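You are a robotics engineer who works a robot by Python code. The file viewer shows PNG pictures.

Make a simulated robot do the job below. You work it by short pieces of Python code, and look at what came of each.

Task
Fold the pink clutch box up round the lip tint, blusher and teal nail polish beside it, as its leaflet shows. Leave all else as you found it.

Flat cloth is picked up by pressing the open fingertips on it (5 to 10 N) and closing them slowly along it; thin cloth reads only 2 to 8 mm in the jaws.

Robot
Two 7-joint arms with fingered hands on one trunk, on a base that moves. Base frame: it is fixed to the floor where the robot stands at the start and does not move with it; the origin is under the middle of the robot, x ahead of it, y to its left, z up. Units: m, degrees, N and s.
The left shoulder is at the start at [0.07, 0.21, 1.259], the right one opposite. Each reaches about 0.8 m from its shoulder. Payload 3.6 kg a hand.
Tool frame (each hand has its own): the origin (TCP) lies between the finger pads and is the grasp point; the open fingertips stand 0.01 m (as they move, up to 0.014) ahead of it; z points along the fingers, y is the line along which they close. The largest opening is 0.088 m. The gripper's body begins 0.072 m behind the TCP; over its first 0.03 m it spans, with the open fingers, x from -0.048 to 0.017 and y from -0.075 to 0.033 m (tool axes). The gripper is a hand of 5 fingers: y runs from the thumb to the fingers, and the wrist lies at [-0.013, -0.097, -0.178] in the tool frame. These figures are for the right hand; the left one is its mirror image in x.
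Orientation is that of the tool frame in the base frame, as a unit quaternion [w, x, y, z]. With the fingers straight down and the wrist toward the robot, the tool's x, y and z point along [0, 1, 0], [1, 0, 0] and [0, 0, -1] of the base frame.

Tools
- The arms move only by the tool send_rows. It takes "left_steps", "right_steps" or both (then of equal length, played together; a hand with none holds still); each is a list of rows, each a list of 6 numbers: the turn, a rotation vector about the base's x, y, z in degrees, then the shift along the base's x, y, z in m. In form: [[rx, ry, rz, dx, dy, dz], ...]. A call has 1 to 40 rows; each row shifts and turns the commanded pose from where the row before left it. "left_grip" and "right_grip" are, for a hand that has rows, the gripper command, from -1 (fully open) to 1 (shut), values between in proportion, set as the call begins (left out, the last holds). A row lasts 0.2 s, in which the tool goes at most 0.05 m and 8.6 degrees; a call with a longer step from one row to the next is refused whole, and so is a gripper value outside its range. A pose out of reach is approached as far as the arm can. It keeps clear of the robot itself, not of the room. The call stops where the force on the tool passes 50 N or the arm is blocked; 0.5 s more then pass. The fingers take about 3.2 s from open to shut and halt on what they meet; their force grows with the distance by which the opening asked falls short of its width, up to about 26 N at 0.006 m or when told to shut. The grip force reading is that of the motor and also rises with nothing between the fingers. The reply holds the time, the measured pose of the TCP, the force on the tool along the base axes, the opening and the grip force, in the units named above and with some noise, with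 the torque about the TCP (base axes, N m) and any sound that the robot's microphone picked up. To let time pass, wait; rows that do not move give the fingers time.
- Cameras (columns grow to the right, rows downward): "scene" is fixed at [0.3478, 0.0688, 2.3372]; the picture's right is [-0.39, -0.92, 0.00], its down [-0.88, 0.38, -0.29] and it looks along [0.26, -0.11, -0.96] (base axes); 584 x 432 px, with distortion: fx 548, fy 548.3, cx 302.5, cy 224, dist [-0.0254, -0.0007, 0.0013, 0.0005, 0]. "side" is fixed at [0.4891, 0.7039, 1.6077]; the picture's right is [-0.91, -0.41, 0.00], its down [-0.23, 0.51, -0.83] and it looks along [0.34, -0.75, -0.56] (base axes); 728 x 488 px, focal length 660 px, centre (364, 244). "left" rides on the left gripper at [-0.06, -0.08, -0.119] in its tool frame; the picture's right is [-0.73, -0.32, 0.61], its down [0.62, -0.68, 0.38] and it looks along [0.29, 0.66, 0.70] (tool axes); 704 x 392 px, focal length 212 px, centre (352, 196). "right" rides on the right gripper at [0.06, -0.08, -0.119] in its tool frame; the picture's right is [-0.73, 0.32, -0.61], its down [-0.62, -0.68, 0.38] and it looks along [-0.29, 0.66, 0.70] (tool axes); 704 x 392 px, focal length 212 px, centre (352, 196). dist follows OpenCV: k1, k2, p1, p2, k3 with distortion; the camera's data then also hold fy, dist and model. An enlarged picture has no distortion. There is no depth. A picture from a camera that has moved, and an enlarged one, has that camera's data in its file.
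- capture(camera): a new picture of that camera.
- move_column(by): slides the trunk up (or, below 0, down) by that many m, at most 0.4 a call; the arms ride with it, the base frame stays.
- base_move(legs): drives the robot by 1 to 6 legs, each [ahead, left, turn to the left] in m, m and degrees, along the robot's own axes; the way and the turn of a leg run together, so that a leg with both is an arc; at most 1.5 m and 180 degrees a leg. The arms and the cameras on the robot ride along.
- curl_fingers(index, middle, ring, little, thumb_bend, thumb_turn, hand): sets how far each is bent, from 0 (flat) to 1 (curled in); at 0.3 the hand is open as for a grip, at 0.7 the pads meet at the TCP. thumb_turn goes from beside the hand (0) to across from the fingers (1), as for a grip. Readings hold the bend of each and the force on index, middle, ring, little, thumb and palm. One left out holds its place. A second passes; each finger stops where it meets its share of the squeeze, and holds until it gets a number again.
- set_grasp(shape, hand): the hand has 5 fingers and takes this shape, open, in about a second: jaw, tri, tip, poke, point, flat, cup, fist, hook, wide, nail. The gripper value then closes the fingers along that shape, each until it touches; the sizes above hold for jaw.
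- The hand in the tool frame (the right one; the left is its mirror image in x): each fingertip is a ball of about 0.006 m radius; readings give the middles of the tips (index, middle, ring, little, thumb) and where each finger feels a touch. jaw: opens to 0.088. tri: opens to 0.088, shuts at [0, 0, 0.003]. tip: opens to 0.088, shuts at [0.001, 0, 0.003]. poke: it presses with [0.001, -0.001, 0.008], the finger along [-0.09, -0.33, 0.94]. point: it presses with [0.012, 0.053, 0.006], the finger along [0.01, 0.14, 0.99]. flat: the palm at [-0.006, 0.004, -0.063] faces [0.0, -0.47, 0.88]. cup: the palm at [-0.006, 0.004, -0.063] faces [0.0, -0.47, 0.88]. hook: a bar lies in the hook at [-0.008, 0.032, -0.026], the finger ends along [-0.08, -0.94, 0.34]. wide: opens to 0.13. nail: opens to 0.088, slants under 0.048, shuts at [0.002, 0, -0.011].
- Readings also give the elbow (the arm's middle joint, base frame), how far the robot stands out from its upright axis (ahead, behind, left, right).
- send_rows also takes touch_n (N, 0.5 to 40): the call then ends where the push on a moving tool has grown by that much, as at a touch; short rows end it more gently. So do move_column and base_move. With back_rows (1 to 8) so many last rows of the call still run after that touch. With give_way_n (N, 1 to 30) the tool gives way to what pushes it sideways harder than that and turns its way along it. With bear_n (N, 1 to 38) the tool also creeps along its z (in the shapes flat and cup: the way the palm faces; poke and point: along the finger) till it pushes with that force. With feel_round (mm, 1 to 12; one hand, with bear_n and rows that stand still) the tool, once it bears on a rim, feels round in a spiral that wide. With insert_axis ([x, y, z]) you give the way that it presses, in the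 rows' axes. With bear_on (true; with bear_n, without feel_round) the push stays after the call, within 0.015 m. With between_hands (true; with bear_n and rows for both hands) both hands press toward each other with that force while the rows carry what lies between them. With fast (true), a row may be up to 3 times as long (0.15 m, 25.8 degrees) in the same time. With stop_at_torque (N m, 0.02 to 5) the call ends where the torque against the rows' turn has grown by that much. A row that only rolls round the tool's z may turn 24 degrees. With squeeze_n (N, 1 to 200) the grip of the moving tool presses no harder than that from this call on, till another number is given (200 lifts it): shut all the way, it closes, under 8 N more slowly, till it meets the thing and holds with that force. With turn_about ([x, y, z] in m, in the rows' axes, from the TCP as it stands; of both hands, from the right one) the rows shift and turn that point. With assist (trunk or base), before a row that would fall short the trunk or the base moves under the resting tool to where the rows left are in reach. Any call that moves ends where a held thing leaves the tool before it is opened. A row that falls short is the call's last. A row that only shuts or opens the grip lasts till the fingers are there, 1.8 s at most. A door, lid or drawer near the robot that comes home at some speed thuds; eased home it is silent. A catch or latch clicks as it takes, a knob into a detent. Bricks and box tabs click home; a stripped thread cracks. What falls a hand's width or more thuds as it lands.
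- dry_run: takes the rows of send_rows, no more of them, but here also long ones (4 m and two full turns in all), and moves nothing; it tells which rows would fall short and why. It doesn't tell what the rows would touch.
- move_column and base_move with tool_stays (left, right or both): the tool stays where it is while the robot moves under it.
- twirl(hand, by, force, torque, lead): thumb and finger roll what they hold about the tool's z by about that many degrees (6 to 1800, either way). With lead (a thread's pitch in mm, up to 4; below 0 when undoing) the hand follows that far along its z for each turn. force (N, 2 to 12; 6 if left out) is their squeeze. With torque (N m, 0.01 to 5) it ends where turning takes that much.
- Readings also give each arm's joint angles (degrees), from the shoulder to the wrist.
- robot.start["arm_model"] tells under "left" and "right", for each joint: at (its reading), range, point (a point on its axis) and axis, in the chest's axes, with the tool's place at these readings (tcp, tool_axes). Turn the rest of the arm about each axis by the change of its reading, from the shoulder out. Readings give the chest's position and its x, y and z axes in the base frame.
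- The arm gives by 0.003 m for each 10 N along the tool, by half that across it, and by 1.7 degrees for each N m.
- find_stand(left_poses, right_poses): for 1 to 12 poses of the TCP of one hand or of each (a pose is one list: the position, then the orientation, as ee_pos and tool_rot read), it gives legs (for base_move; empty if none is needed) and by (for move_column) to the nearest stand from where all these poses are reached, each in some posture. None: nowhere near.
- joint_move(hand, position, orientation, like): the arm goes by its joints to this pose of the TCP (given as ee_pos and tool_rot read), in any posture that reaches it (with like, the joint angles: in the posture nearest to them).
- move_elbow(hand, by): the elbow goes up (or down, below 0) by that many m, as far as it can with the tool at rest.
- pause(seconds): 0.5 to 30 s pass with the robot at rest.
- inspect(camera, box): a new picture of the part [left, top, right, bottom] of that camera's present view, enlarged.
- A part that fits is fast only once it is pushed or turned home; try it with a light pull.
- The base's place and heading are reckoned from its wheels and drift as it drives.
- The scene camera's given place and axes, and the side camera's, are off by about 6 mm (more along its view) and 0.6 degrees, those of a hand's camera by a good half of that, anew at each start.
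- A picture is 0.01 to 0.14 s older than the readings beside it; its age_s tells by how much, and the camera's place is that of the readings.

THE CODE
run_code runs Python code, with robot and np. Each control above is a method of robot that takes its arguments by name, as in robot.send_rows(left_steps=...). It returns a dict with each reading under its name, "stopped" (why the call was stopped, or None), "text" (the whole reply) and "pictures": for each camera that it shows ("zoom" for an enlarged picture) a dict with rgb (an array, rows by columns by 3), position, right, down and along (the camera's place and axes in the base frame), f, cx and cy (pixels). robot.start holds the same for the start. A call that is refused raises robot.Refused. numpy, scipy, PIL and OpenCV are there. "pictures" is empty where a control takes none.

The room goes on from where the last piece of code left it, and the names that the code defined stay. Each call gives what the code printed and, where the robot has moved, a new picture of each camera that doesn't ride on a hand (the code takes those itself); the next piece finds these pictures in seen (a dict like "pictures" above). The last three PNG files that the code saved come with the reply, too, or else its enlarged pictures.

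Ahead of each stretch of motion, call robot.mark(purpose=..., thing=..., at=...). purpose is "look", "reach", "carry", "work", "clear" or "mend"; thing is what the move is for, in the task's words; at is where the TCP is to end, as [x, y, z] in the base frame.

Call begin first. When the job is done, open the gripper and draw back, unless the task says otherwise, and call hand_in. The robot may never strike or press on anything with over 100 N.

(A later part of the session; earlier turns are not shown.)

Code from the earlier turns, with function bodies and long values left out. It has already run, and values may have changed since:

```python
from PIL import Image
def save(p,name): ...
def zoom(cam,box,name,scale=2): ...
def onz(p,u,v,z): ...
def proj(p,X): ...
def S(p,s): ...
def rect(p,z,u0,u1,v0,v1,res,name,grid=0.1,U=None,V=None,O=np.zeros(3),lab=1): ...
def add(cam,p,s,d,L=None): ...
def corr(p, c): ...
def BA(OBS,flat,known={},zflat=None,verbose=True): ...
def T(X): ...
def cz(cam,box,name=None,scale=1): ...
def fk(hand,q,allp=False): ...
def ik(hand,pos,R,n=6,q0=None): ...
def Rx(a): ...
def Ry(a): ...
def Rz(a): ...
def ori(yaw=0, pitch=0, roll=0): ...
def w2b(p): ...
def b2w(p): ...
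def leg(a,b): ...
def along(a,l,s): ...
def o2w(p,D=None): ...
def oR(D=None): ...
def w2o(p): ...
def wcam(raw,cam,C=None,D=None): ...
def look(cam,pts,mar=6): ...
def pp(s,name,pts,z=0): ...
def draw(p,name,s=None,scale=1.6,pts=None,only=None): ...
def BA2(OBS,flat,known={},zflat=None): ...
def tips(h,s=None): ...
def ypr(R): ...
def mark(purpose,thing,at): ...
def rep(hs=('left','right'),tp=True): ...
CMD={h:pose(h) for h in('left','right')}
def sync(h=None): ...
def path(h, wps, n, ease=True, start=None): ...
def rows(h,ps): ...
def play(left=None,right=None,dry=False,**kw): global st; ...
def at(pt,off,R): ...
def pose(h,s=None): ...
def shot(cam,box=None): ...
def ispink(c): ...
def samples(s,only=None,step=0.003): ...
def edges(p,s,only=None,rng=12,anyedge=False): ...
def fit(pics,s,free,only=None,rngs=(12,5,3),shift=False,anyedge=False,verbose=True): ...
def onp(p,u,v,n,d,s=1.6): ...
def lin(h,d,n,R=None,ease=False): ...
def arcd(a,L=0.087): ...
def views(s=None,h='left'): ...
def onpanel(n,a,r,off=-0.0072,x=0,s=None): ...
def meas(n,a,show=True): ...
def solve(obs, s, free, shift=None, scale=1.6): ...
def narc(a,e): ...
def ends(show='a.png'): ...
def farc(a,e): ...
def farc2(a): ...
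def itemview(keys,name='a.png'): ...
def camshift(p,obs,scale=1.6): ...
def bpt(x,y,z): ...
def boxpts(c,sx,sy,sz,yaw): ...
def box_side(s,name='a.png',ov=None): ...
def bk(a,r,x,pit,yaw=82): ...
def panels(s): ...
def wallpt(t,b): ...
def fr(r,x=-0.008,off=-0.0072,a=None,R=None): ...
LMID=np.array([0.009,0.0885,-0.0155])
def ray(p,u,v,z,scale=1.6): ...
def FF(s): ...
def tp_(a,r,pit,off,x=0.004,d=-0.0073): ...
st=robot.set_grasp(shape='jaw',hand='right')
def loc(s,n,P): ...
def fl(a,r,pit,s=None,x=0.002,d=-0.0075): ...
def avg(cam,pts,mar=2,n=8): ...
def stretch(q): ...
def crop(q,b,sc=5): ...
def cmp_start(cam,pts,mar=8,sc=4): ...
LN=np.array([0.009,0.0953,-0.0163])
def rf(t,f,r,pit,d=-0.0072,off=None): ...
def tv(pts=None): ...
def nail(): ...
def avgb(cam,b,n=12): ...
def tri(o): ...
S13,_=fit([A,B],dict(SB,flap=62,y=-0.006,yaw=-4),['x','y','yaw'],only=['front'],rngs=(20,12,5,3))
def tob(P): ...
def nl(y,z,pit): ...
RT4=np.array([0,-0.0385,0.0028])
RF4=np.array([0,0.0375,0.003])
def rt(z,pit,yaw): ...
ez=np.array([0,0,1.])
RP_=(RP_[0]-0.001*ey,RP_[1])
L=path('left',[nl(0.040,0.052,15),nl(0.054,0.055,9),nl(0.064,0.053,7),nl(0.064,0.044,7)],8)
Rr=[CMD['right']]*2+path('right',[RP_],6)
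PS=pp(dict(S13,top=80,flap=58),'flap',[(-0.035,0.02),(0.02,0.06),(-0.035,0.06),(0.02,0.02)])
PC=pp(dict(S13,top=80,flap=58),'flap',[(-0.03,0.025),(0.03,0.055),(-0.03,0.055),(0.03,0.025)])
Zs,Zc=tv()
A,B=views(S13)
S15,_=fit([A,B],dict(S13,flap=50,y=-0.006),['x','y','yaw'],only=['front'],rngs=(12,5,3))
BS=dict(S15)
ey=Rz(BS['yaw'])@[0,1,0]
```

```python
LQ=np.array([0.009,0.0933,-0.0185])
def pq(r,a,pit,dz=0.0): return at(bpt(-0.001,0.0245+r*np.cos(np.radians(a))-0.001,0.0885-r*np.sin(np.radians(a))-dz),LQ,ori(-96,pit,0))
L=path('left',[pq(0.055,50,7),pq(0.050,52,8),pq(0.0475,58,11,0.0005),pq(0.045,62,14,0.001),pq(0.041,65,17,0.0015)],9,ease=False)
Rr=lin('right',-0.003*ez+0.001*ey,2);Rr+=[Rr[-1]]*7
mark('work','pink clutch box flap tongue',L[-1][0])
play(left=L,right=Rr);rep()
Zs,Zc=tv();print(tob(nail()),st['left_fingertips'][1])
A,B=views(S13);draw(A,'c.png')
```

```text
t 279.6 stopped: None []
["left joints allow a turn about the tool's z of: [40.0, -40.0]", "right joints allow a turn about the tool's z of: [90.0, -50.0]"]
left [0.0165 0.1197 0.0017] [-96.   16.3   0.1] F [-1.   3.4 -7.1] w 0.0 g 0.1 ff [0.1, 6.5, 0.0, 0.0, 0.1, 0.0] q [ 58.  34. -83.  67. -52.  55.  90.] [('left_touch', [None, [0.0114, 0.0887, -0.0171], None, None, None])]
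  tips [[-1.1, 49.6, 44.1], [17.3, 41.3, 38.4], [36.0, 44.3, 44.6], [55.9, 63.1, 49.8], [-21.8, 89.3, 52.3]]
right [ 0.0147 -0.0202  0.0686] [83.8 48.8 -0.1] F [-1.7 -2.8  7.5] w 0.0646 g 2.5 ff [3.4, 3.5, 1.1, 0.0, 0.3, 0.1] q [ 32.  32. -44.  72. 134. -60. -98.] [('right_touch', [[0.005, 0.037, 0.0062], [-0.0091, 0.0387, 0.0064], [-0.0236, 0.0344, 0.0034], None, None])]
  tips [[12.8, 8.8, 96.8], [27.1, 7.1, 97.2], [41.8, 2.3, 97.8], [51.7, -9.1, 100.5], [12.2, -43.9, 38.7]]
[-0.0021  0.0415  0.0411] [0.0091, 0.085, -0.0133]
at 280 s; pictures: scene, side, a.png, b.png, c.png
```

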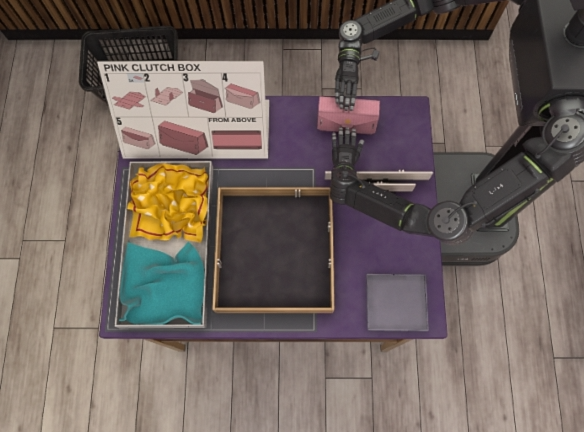

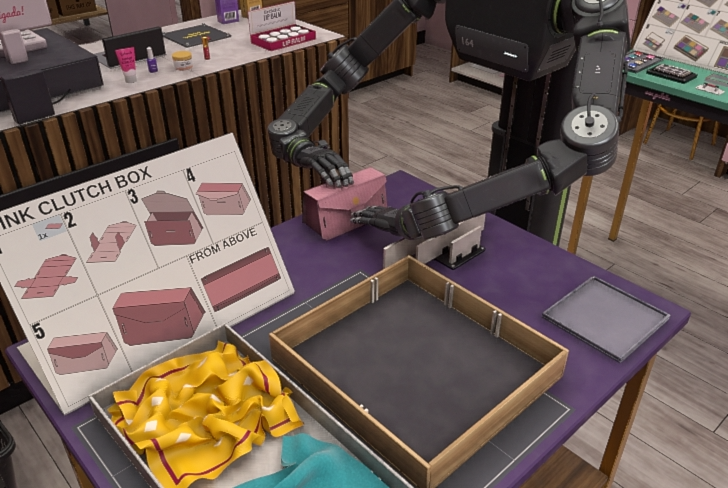

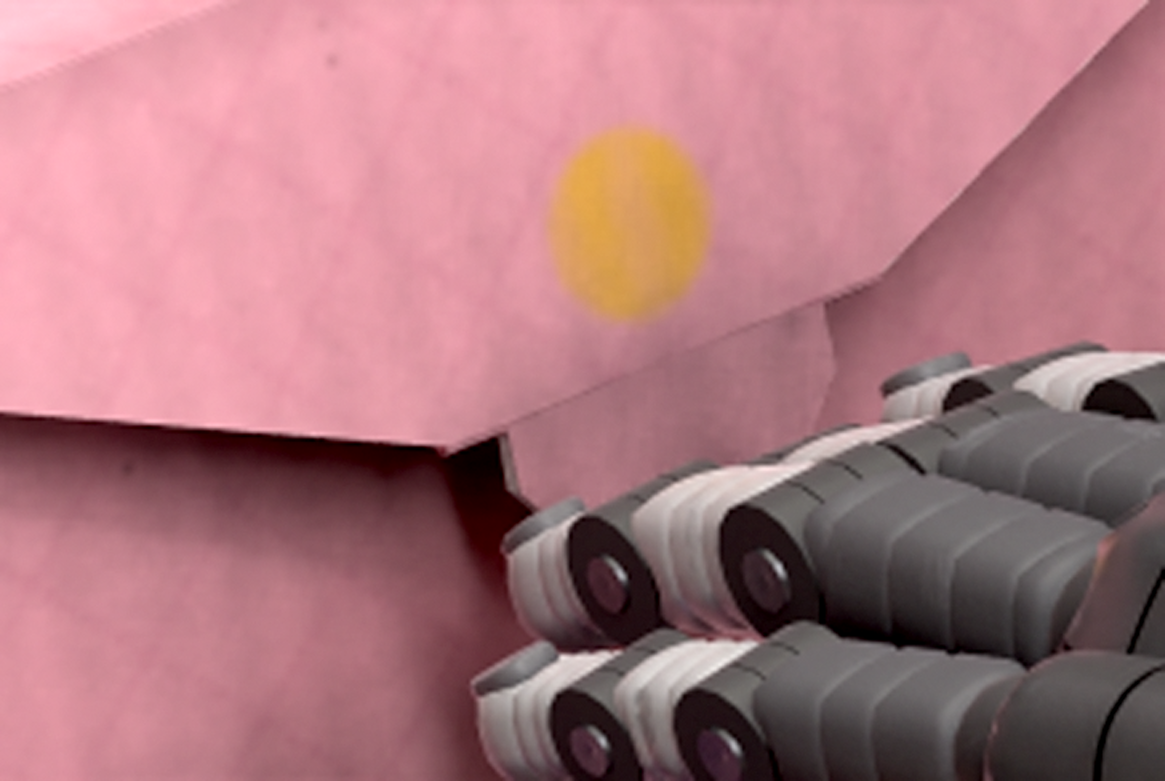

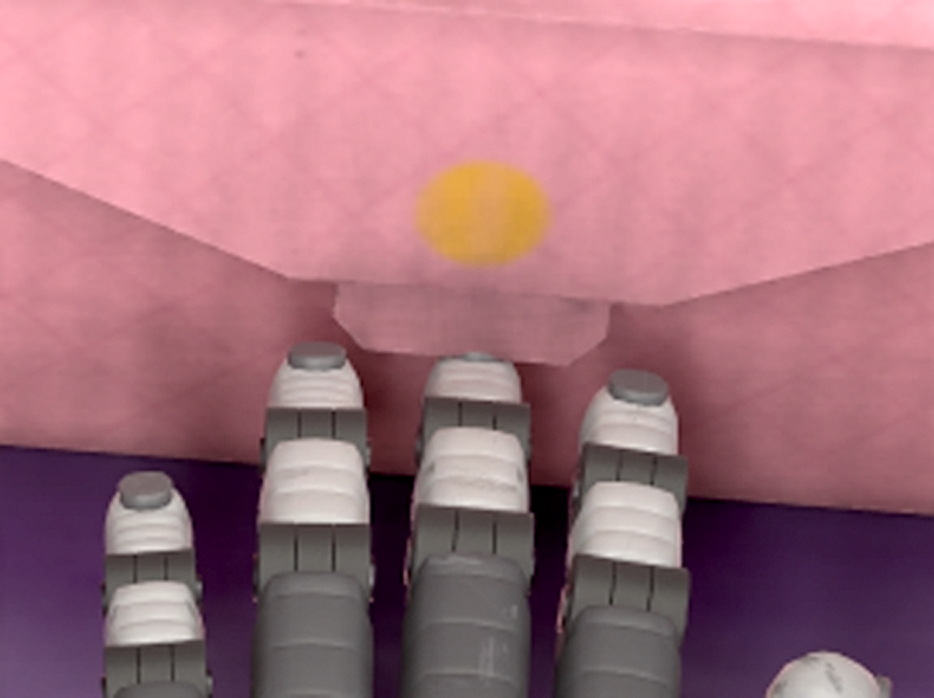

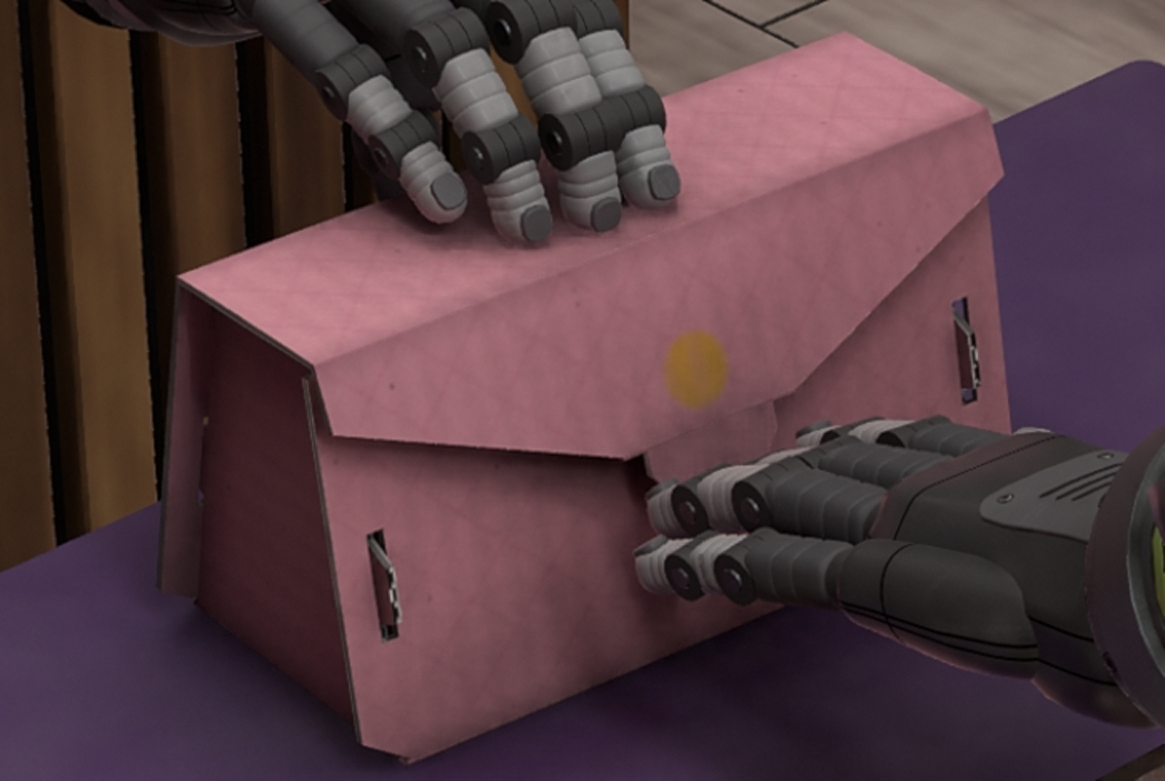

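```python
Zs5=avg('side',PS,n=12);Zc5=avg('scene',PC,n=12)
Image.fromarray(crop(Zs5,(416,256,896,544),4)).save('a.png')
Image.fromarray(crop(Zc5,(272,144,704,400),4)).save('b.png')
for n,a,b in[('root far',(507,432),(338,282)),('root near',(823,302),(610,303)),('mid far',(519,493),(333,314)),('mid near',(834,358),(606,338))]:
    print(n,tob(tri([(Zs,*a),(Zc,*b)])).round(4))
S16=solve([(A,'top',(-0.085,0,-0.00075),179,275),(A,'top',(0.085,0,-0.00075),846,33),(A,'flap',(-0.085,0,-0.00075),316,366),(A,'flap',(0.085,0,-0.00075),988,110),(A,'flap',(-0.085,0.014,-0.00075),333,435),(A,'flap',(0.085,0.014,-0.00075),1004,174),(A,'flap',(-0.022,0.0403,-0.00075),624,458),(A,'flap',(0.022,0.0403,-0.00075),799,389)],dict(S15,flap=62),['top','flap','back'])
```

```text
root far [0.0158 0.0412 0.053 ]
root near [-0.0162  0.0415  0.0537]
mid far [0.0159 0.0429 0.0482]
mid near [-0.0161  0.0435  0.0492]
{'top': 77.2105, 'flap': 68.2919, 'back': 100.3091} [] res 1.5
at 280 s; pictures: a.png, b.png
```

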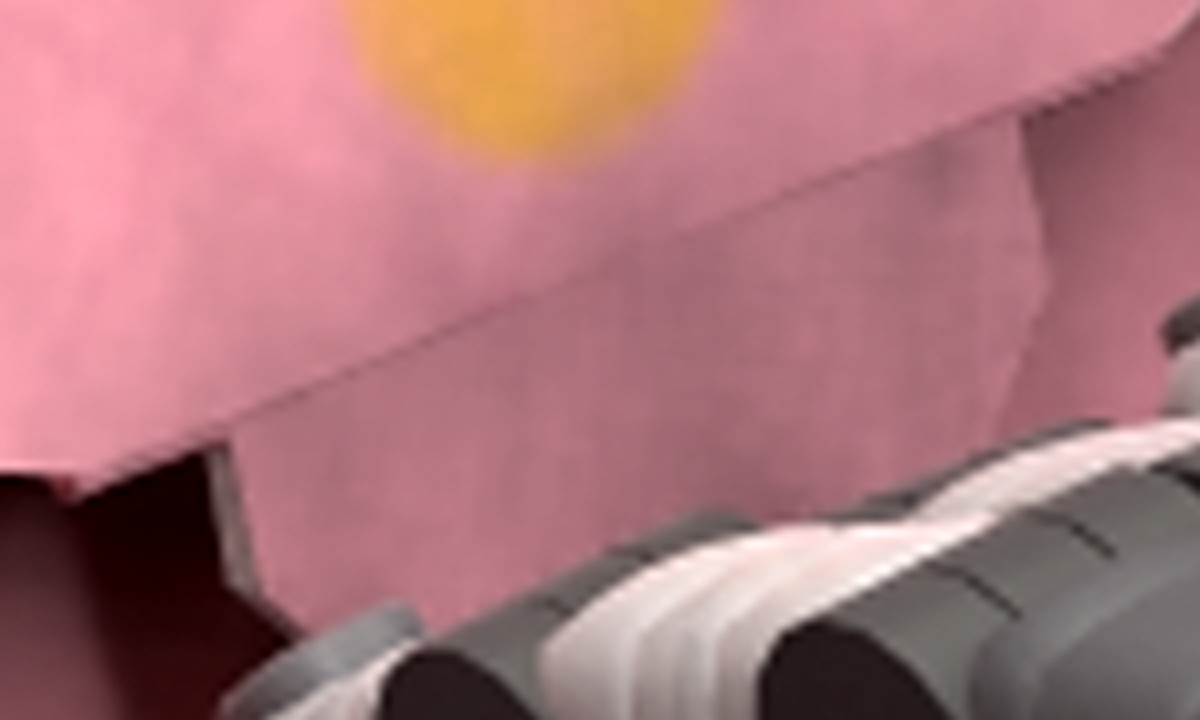

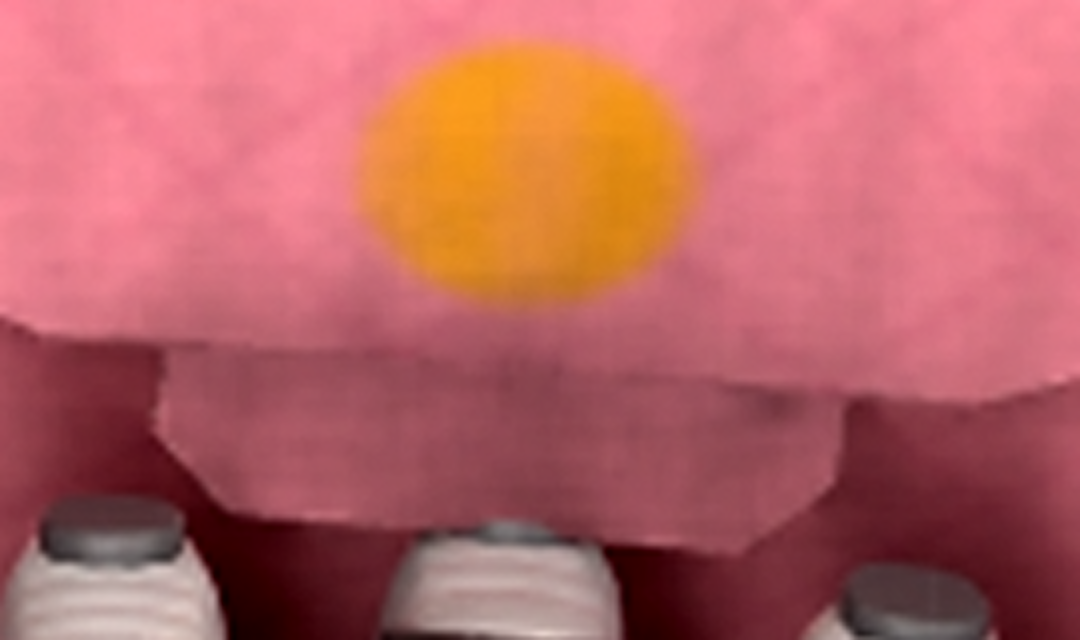

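```python
L=path('left',[pq(0.0385,70,19,0.0015),pq(0.035,72,20.5,0.0015)],5,ease=False)
Rr=lin('right',-0.003*ez+0.0015*ey,5)
mark('work','pink clutch box flap tongue',L[-1][0])
play(left=L,right=Rr);rep()
Zs,Zc=tv();print(tob(nail()),st['left_fingertips'][1])
A,B=views(S13);draw(A,'c.png')
```

```text
t 281.2 stopped: None []
["left joints allow a turn about the tool's z of: [40.0, -50.0]", "right joints allow a turn about the tool's z of: [90.0, -50.0]"]
left [0.0166 0.1092 0.0056] [-95.8  20.8   0.5] F [1.3 4.5 3.3] w 0.0 g 0.2 ff [0.1, 4.6, 0.0, 0.1, 0.0, 0.0] q [ 56.  33. -80.  65. -49.  56.  86.] [('left_touch', [None, [0.0094, 0.1029, -0.0265], None, None, None])]
  tips [[-0.7, 42.5, 53.4], [15.8, 28.1, 63.7], [36.5, 37.5, 54.2], [56.3, 56.7, 57.9], [-21.5, 82.7, 58.5]]
right [ 0.0149 -0.0193  0.0657] [83.7 48.6 -0.1] F [ 0.5 -4.8  8.8] w 0.0613 g 0.1 ff [2.9, 3.4, 1.1, 0.0, 2.4, 0.0] q [ 32.  31. -44.  72. 134. -60. -98.] [('right_touch', [[0.0057, 0.0362, 0.005], [-0.0086, 0.0358, 0.0072], [-0.0232, 0.0337, 0.003], None, [0.0008, -0.0351, 0.0075]])]
  tips [[12.8, 9.0, 93.2], [27.3, 8.0, 94.2], [40.5, 3.1, 94.0], [51.9, -8.2, 97.6], [13.3, -41.8, 36.3]]
[-0.0022  0.0284  0.0669] [0.0079, 0.0961, -0.0256]
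at 281 s; pictures: scene, side, a.png, b.png, c.png
```

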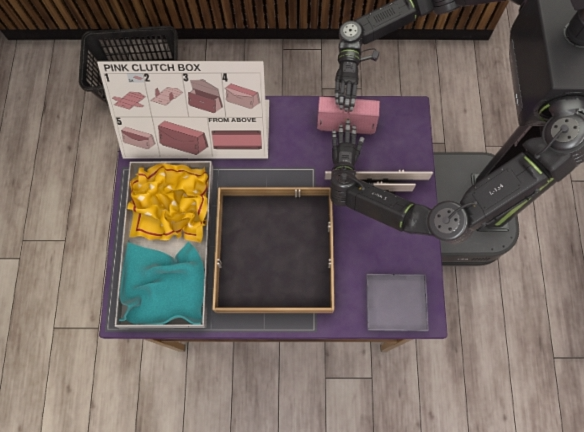

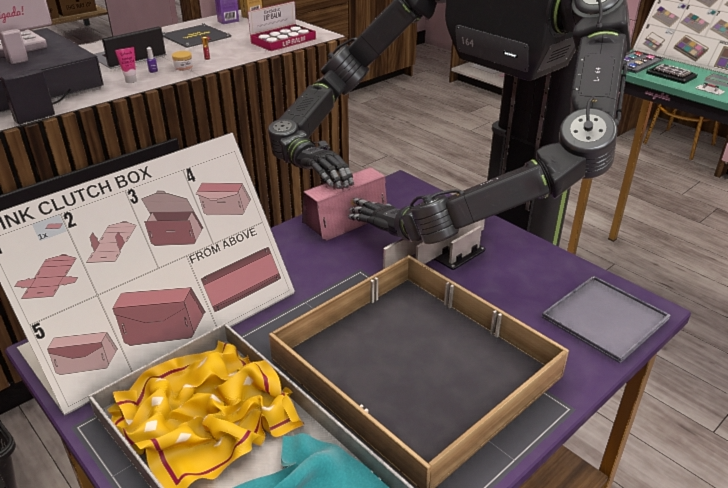

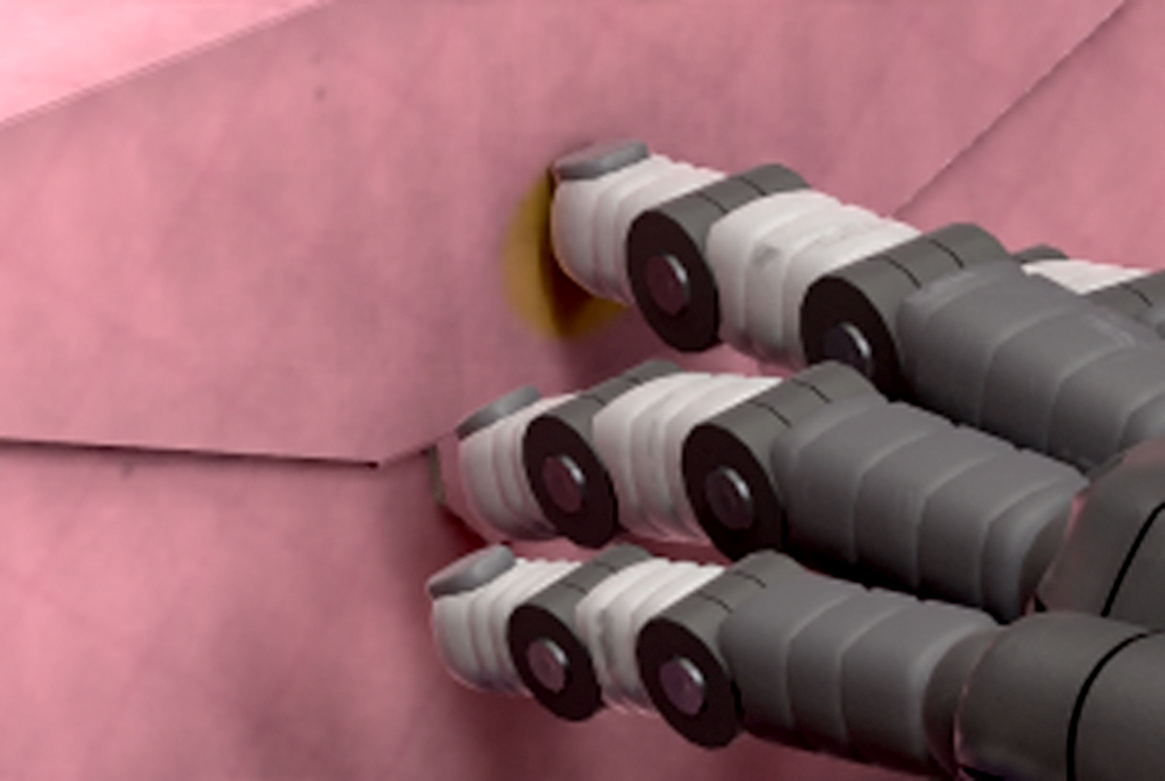

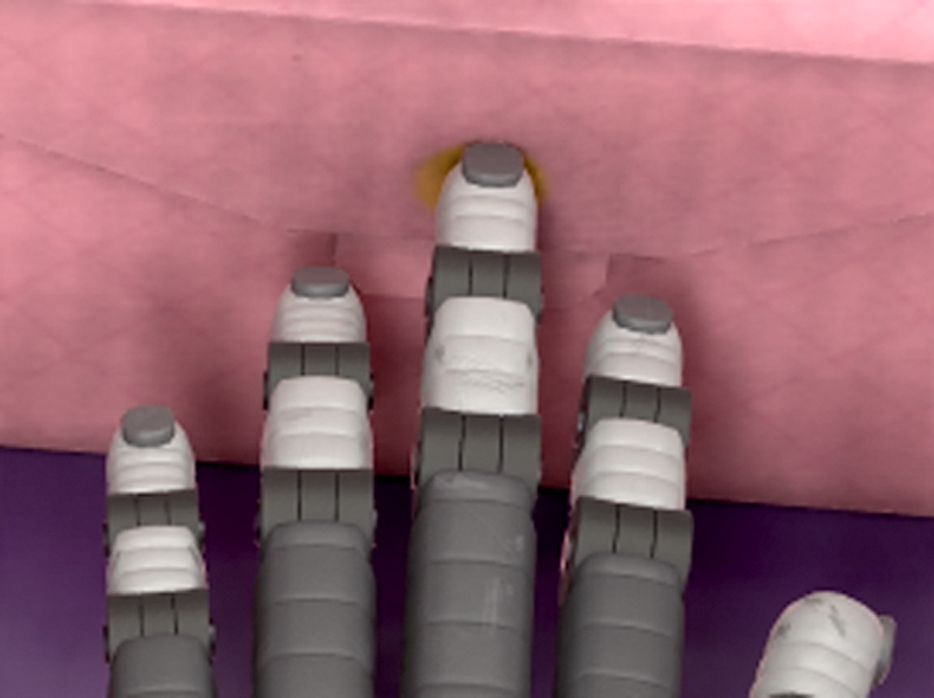

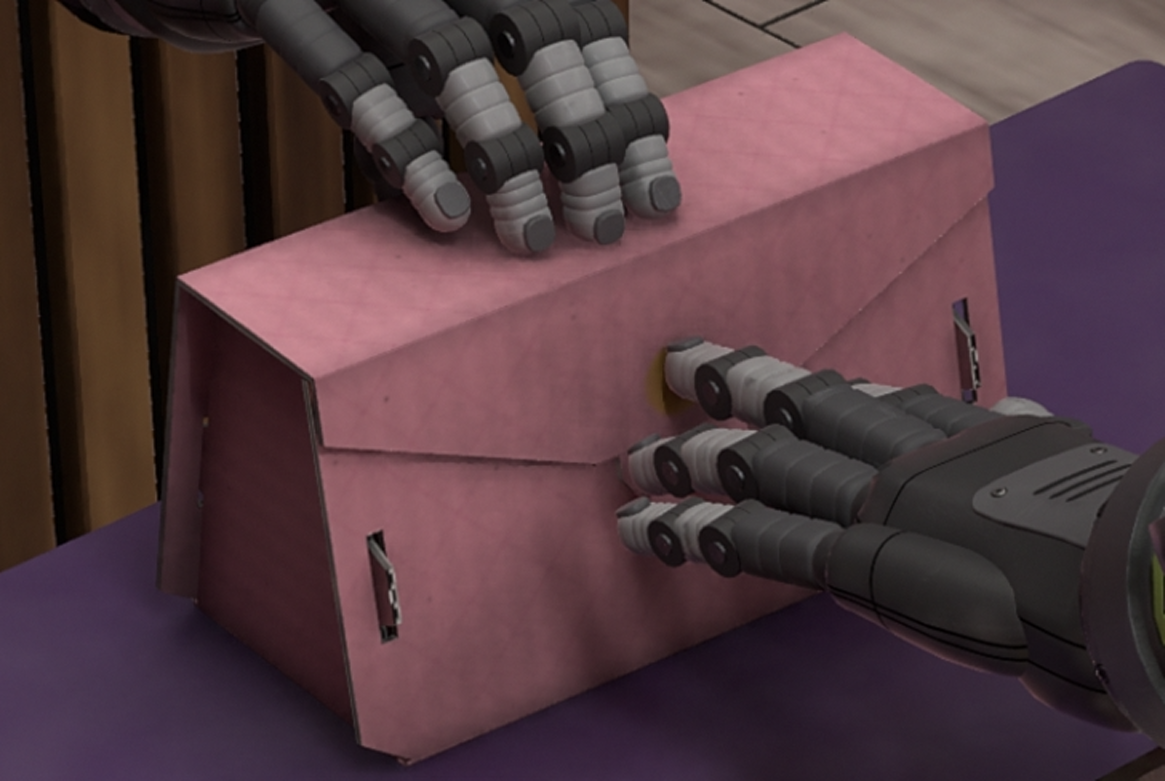

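```python
c=tob(CMD['left'][0]+CMD['left'][1]@LMID);print(c,tob(tips('left')[1]))
L=path('left',[at(bpt(-0.001,0.0352,0.061),LMID,ori(-96,12,0))],4)
Rr=lin('right',0.0085*ez-0.0005*ey,4)
mark('work','pink clutch box flap',L[-1][0])
play(left=L,right=Rr);rep()
PS=pp(dict(S15,top=76,flap=82),'flap',[(-0.035,0.02),(0.02,0.06),(-0.035,0.06),(0.02,0.02)]);PC=pp(dict(S15,top=76,flap=82),'flap',[(-0.03,0.025),(0.03,0.055),(-0.03,0.055),(0.03,0.025)])
Zs,Zc=tv();print(tob(nail()),st['left_fingertips'][1])
```

```text
[-0.001   0.0378  0.0492] [-0.0022  0.0345  0.0637]
t 282.7 stopped: None [('heard', 'click')]
["left joints allow a turn about the tool's z of: [50.0, -30.0]", "right joints allow a turn about the tool's z of: [90.0, -60.0]", 'heard: click']
left [0.0155 0.1129 0.0269] [-96.   11.9   0.1] F [-0.5  1.5 -1.3] w 0.0 g 0.1 ff [0.0, 2.2, 0.0, 0.0, 0.0, 0.0] q [ 63.  35. -86.  74. -57.  52. 100.] [('left_touch', [None, [0.0079, 0.094, -0.012], None, None, None])]
  tips [[-2.3, 39.7, 63.6], [15.3, 31.1, 57.8], [34.8, 34.4, 64.0], [54.7, 52.8, 70.8], [-23.1, 78.6, 74.7]]
right [ 0.0145 -0.0172  0.0708] [83.7 48.   0.1] F [-1.2 -1.2  1. ] w 0.0626 g 0.1 ff [0.4, 0.2, 0.0, 0.0, 1.8, 0.0] q [ 32.  32. -45.  73. 134. -59. -97.] [('right_touch', [[0.0049, 0.0333, 0.0074], None, None, None, [0.0007, -0.0362, 0.0061]])]
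  tips [[12.1, 10.7, 96.1], [26.6, 9.1, 97.7], [40.9, 4.2, 98.5], [51.7, -5.9, 102.4], [11.5, -41.3, 40.8]]
[-0.0031  0.0309  0.06  ] [0.0083, 0.086, -0.0135]
at 283 s; pictures: scene, side, a.png, b.png, c.png
```

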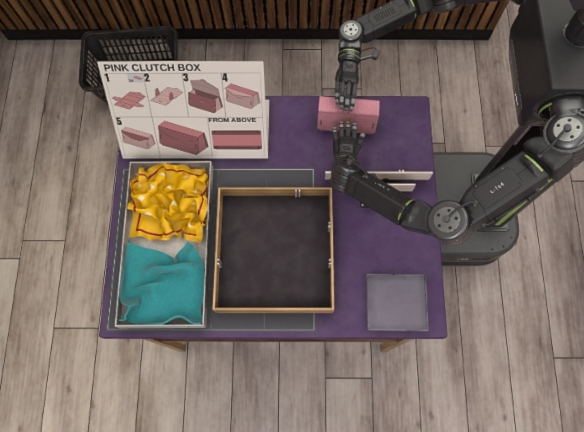

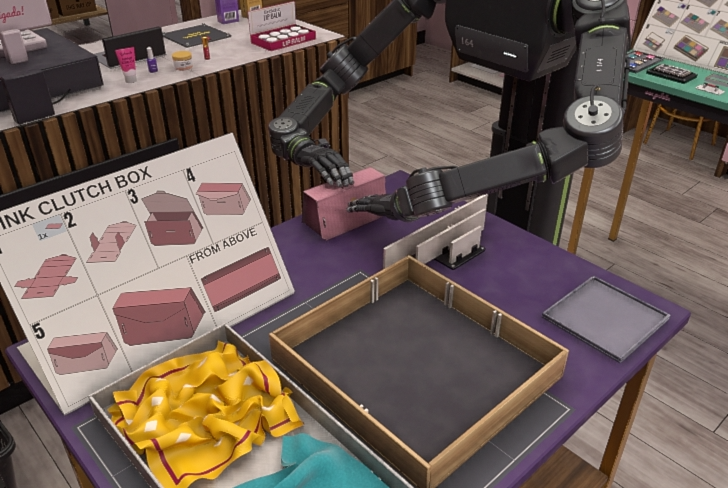

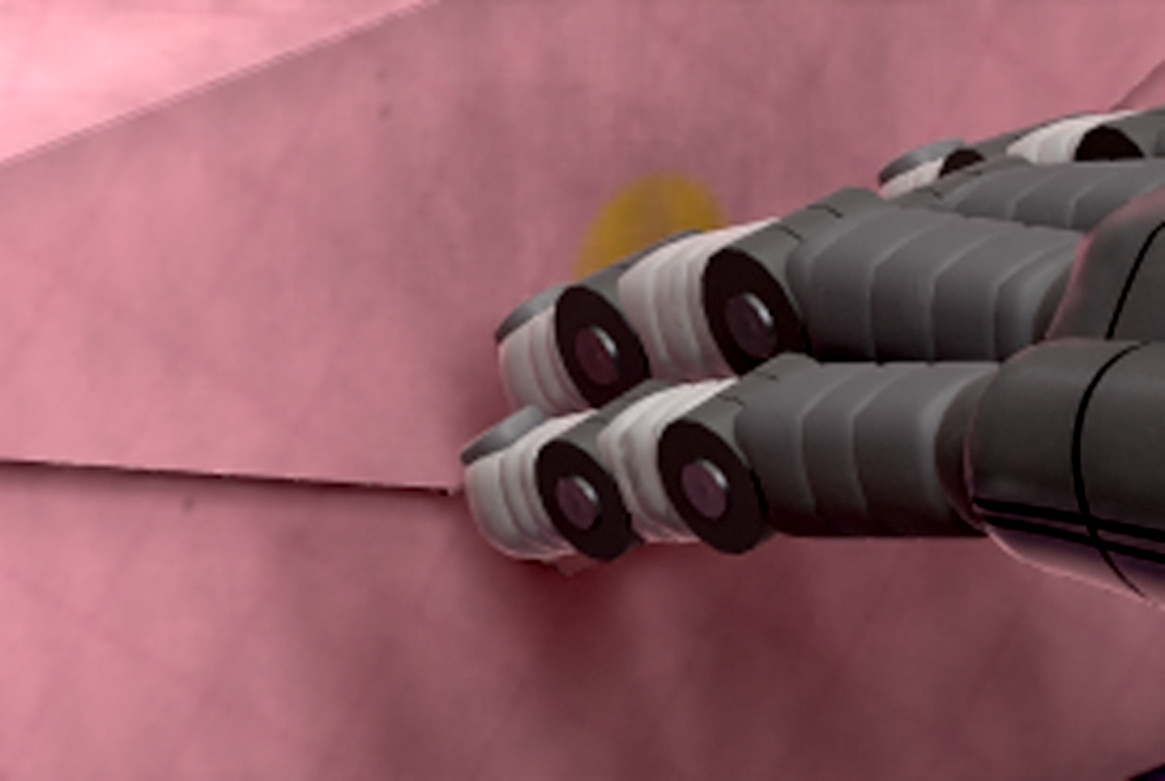

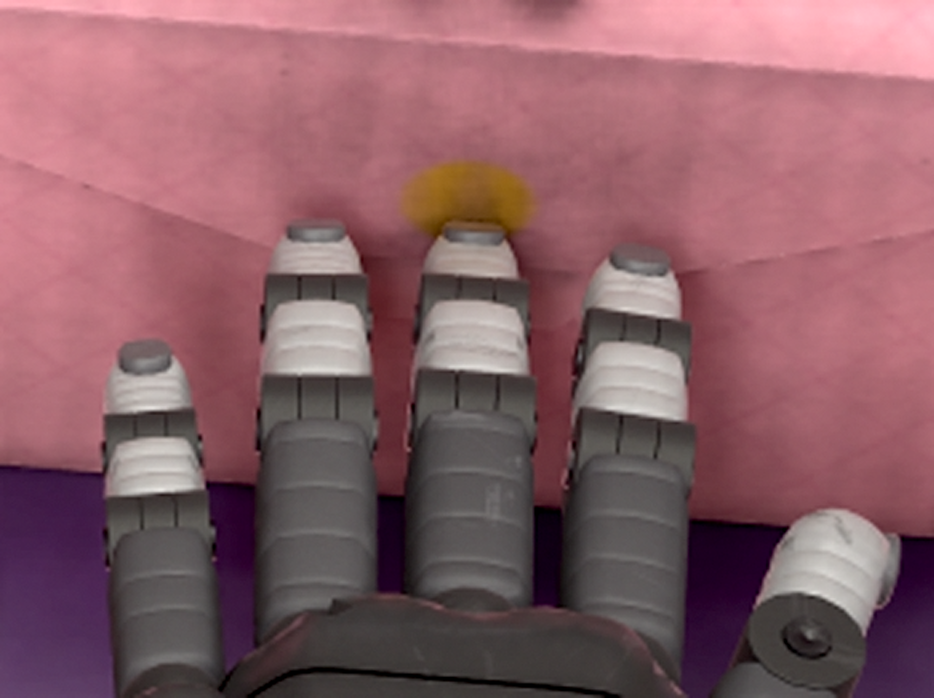

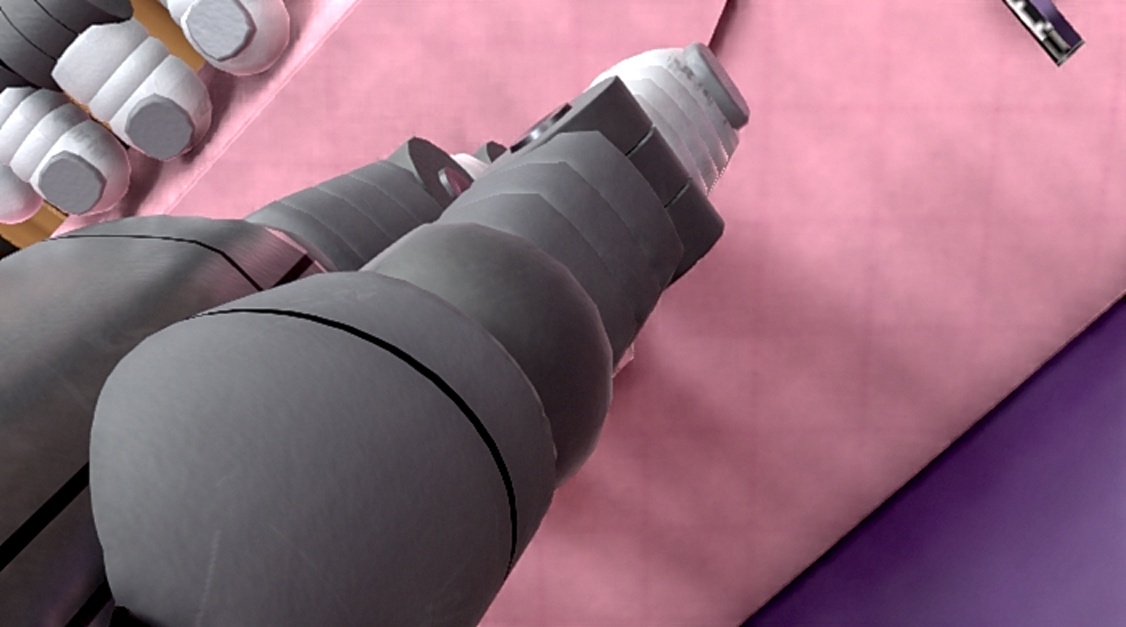

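```python
def nl(y,z,pit): return at(bpt(-0.001,y-0.001,z),LN,ori(-96,pit,0))
L=path('left',[nl(0.037,0.060,10),nl(0.041,0.048,5),nl(0.0395,0.0395,2)],5)
mark('reach','pink clutch box flap tongue',L[-1][0])
play(left=L);rep()
Zs,Zc=tv([nail()]);print(tob(nail()),st['left_fingertips'][1]);Zs6,Zc6=Zs,Zc
A,B=views(S15);S17,_=fit([A,B],dict(S15,flap=79,y=-0.005),['x','y','yaw'],only=['front'],rngs=(12,5,3));draw(A,'c.png',S17)
```

```text
t 283.6 stopped: stopped in row 3 (right hand): the held thing left the tool; the commanded pose is now the measured one []
["left joints allow a turn about the tool's z of: [50.0, -30.0]", 'stopped in row 3 (right hand): the held thing left the tool; the commanded pose is now the measured one']
left [0.0183 0.1254 0.0246] [-96.    6.8   0. ] F [-0.4  0.1  0.3] w 0.0 g 0.2 ff [0.1, 0.1, 0.1, 0.1, 0.0, 0.0] q [ 66.  36. -90.  75. -61.  52. 104.] []
  tips [[0.2, 49.3, 54.7], [18.6, 38.6, 52.2], [37.4, 44.0, 54.9], [57.1, 61.7, 63.4], [-20.7, 87.1, 69.0]]
right [ 0.0147 -0.0166  0.0711] [83.8 48.1  0.1] F [-0.4 -0.1 -0.3] w 0.0666 g 0.0 ff [0.0, 0.0, 0.0, 0.0, 0.4, 0.0] q [ 32.  32. -45.  73. 134. -59. -97.] [('right_touch', [None, None, None, None, [-0.0007, -0.0357, 0.0076]])]
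  tips [[12.2, 11.2, 96.5], [26.6, 9.6, 98.1], [40.3, 5.4, 99.9], [52.3, -2.8, 106.8], [12.5, -40.6, 39.5]]
[-0.0005  0.0385  0.0538] [0.0093, 0.089, -0.0171]
n [40, 85] med 0.52 {'x': 0.0151, 'y': -0.005, 'yaw': -5.4569} shift []
at 284 s; pictures: scene, side, a.png, b.png, c.png
```

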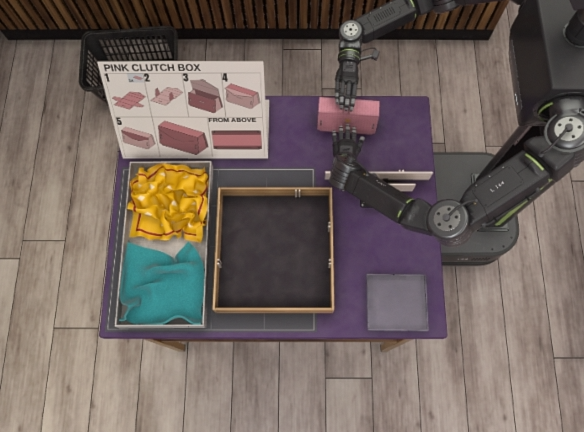

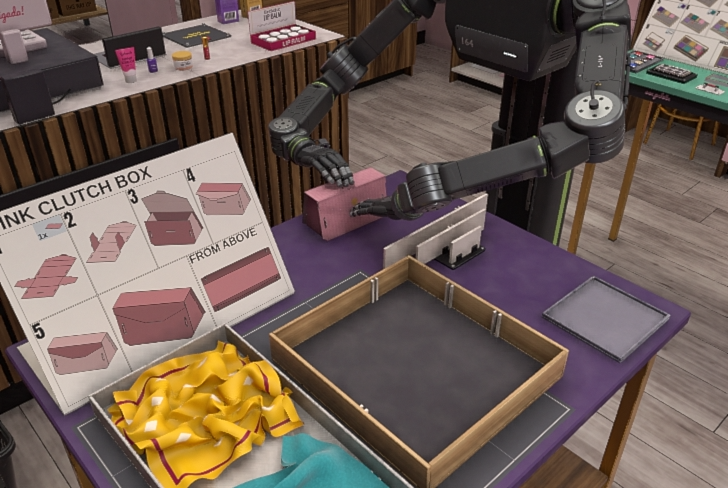

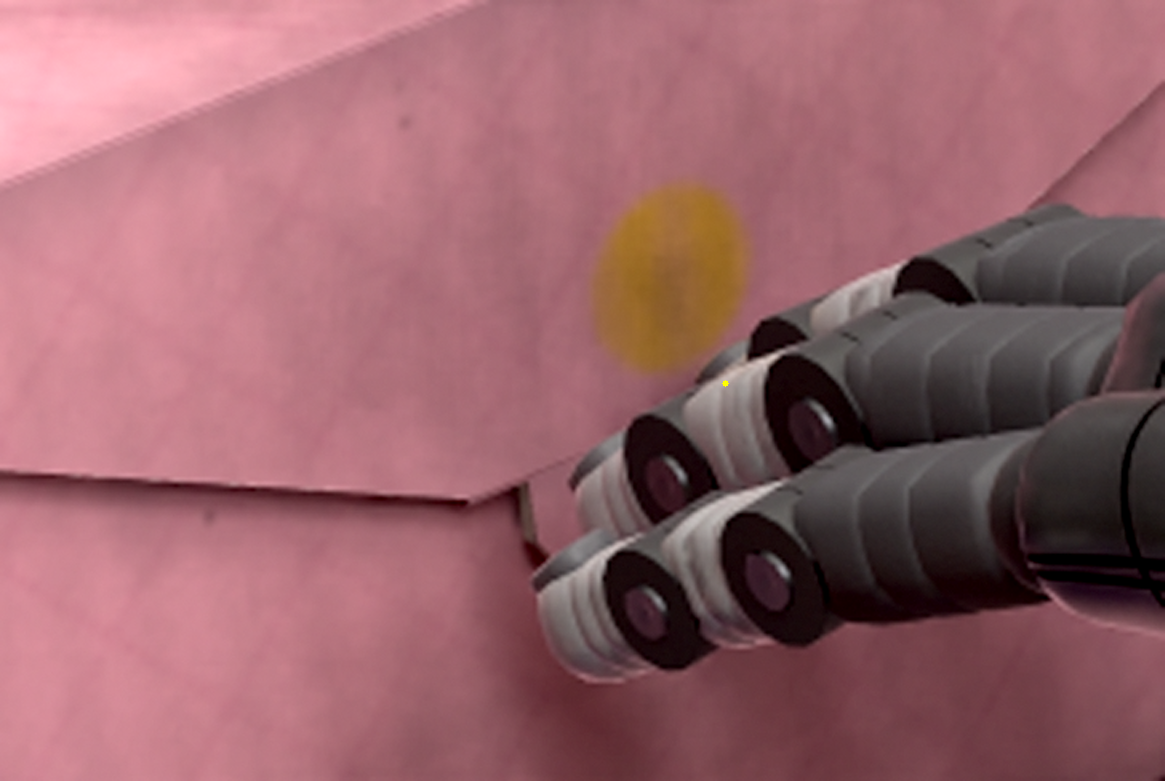

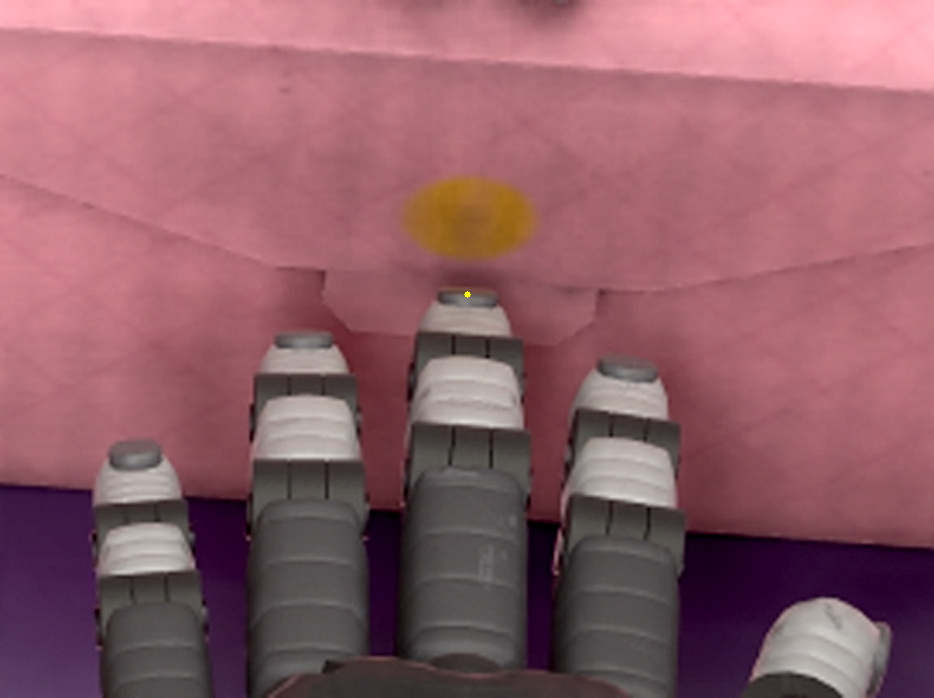

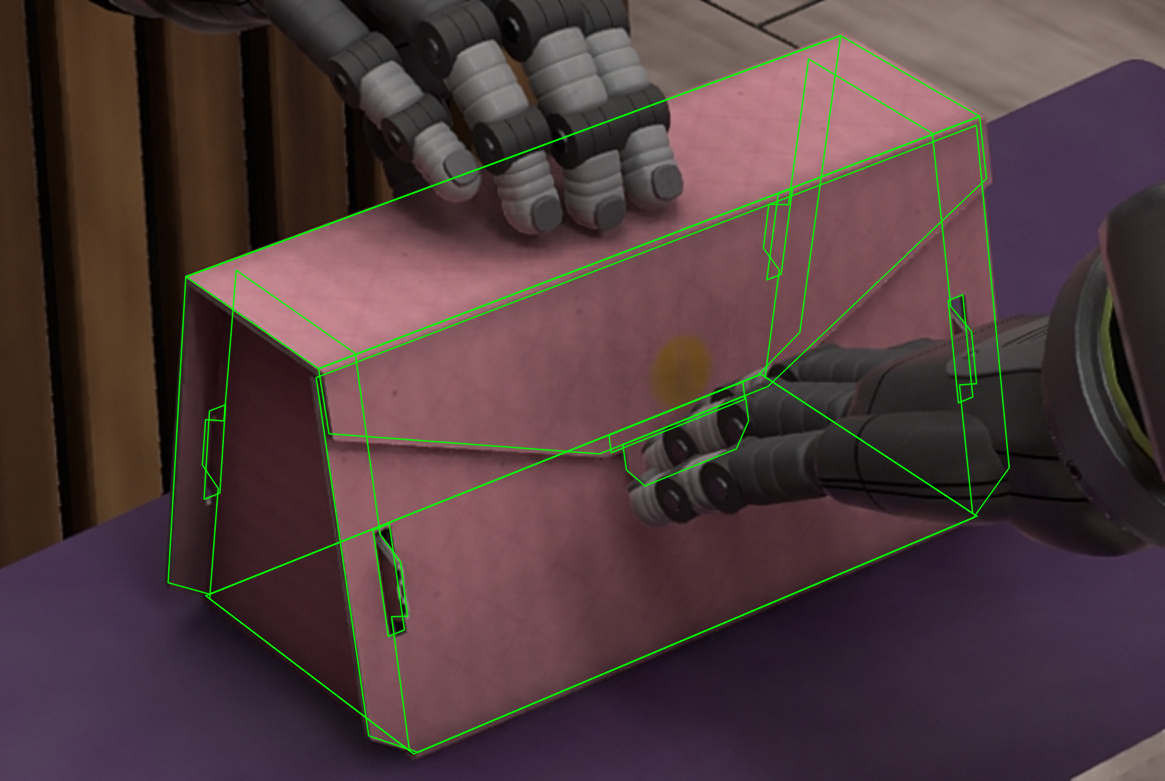

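```python
BS=dict(S17);sync();ex=Rz(BS['yaw'])@[1,0,0];ey=Rz(BS['yaw'])@[0,1,0]
slot=pp(S17,'front',[(0.0175,0.0475),(0.0175,0.0515),(-0.0175,0.0475),(-0.0175,0.0515)])
def nl(y,z,pit): return at(bpt(-0.001,y,z),LN,ori(-95.5,pit,0))
L=path('left',[nl(0.039,0.045,4.5),nl(0.0375,0.0400,3),nl(0.0315,0.0400,3)],6)
mark('reach','pink clutch box flap tongue',L[-1][0])
play(left=L);rep()
Zs,Zc=tv([nail()]);print(tob(nail()),st['left_fingertips'][1]);Zs7,Zc7=Zs,Zc
```

```text
t 285.4 stopped: None []
["left joints allow a turn about the tool's z of: [50.0, -30.0]"]
left [0.0162 0.1214 0.0186] [-95.1   3.2  -0.1] F [0.  1.8 0.3] w 0.0 g 0.2 ff [0.1, 2.1, 0.0, 0.0, 0.1, 0.1] q [ 68.  35. -92.  76. -65.  50. 109.] [('left_touch', [None, [0.0078, 0.0947, -0.0147], None, None, None])]
  tips [[-0.8, 43.3, 43.7], [17.6, 34.0, 39.4], [36.4, 38.6, 43.7], [55.8, 56.0, 53.5], [-22.4, 79.8, 60.2]]
right [ 0.0146 -0.0167  0.0713] [83.7 48.   0.1] F [-1.6 -2.2  0.8] w 0.0656 g 0.1 ff [0.1, 0.0, 0.0, 0.0, 1.7, 0.0] q [ 32.  32. -45.  73. 134. -59. -96.] [('right_touch', [None, None, None, None, [-0.0003, -0.0359, 0.0066]])]
  tips [[12.2, 11.3, 96.6], [26.6, 9.7, 98.2], [40.2, 5.5, 100.0], [52.1, -3.1, 107.9], [12.4, -40.7, 39.8]]
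[-0.0012  0.0323  0.0406] [0.0091, 0.088, -0.0159]
at 285 s; pictures: scene, side, a.png, b.png, c.png
```

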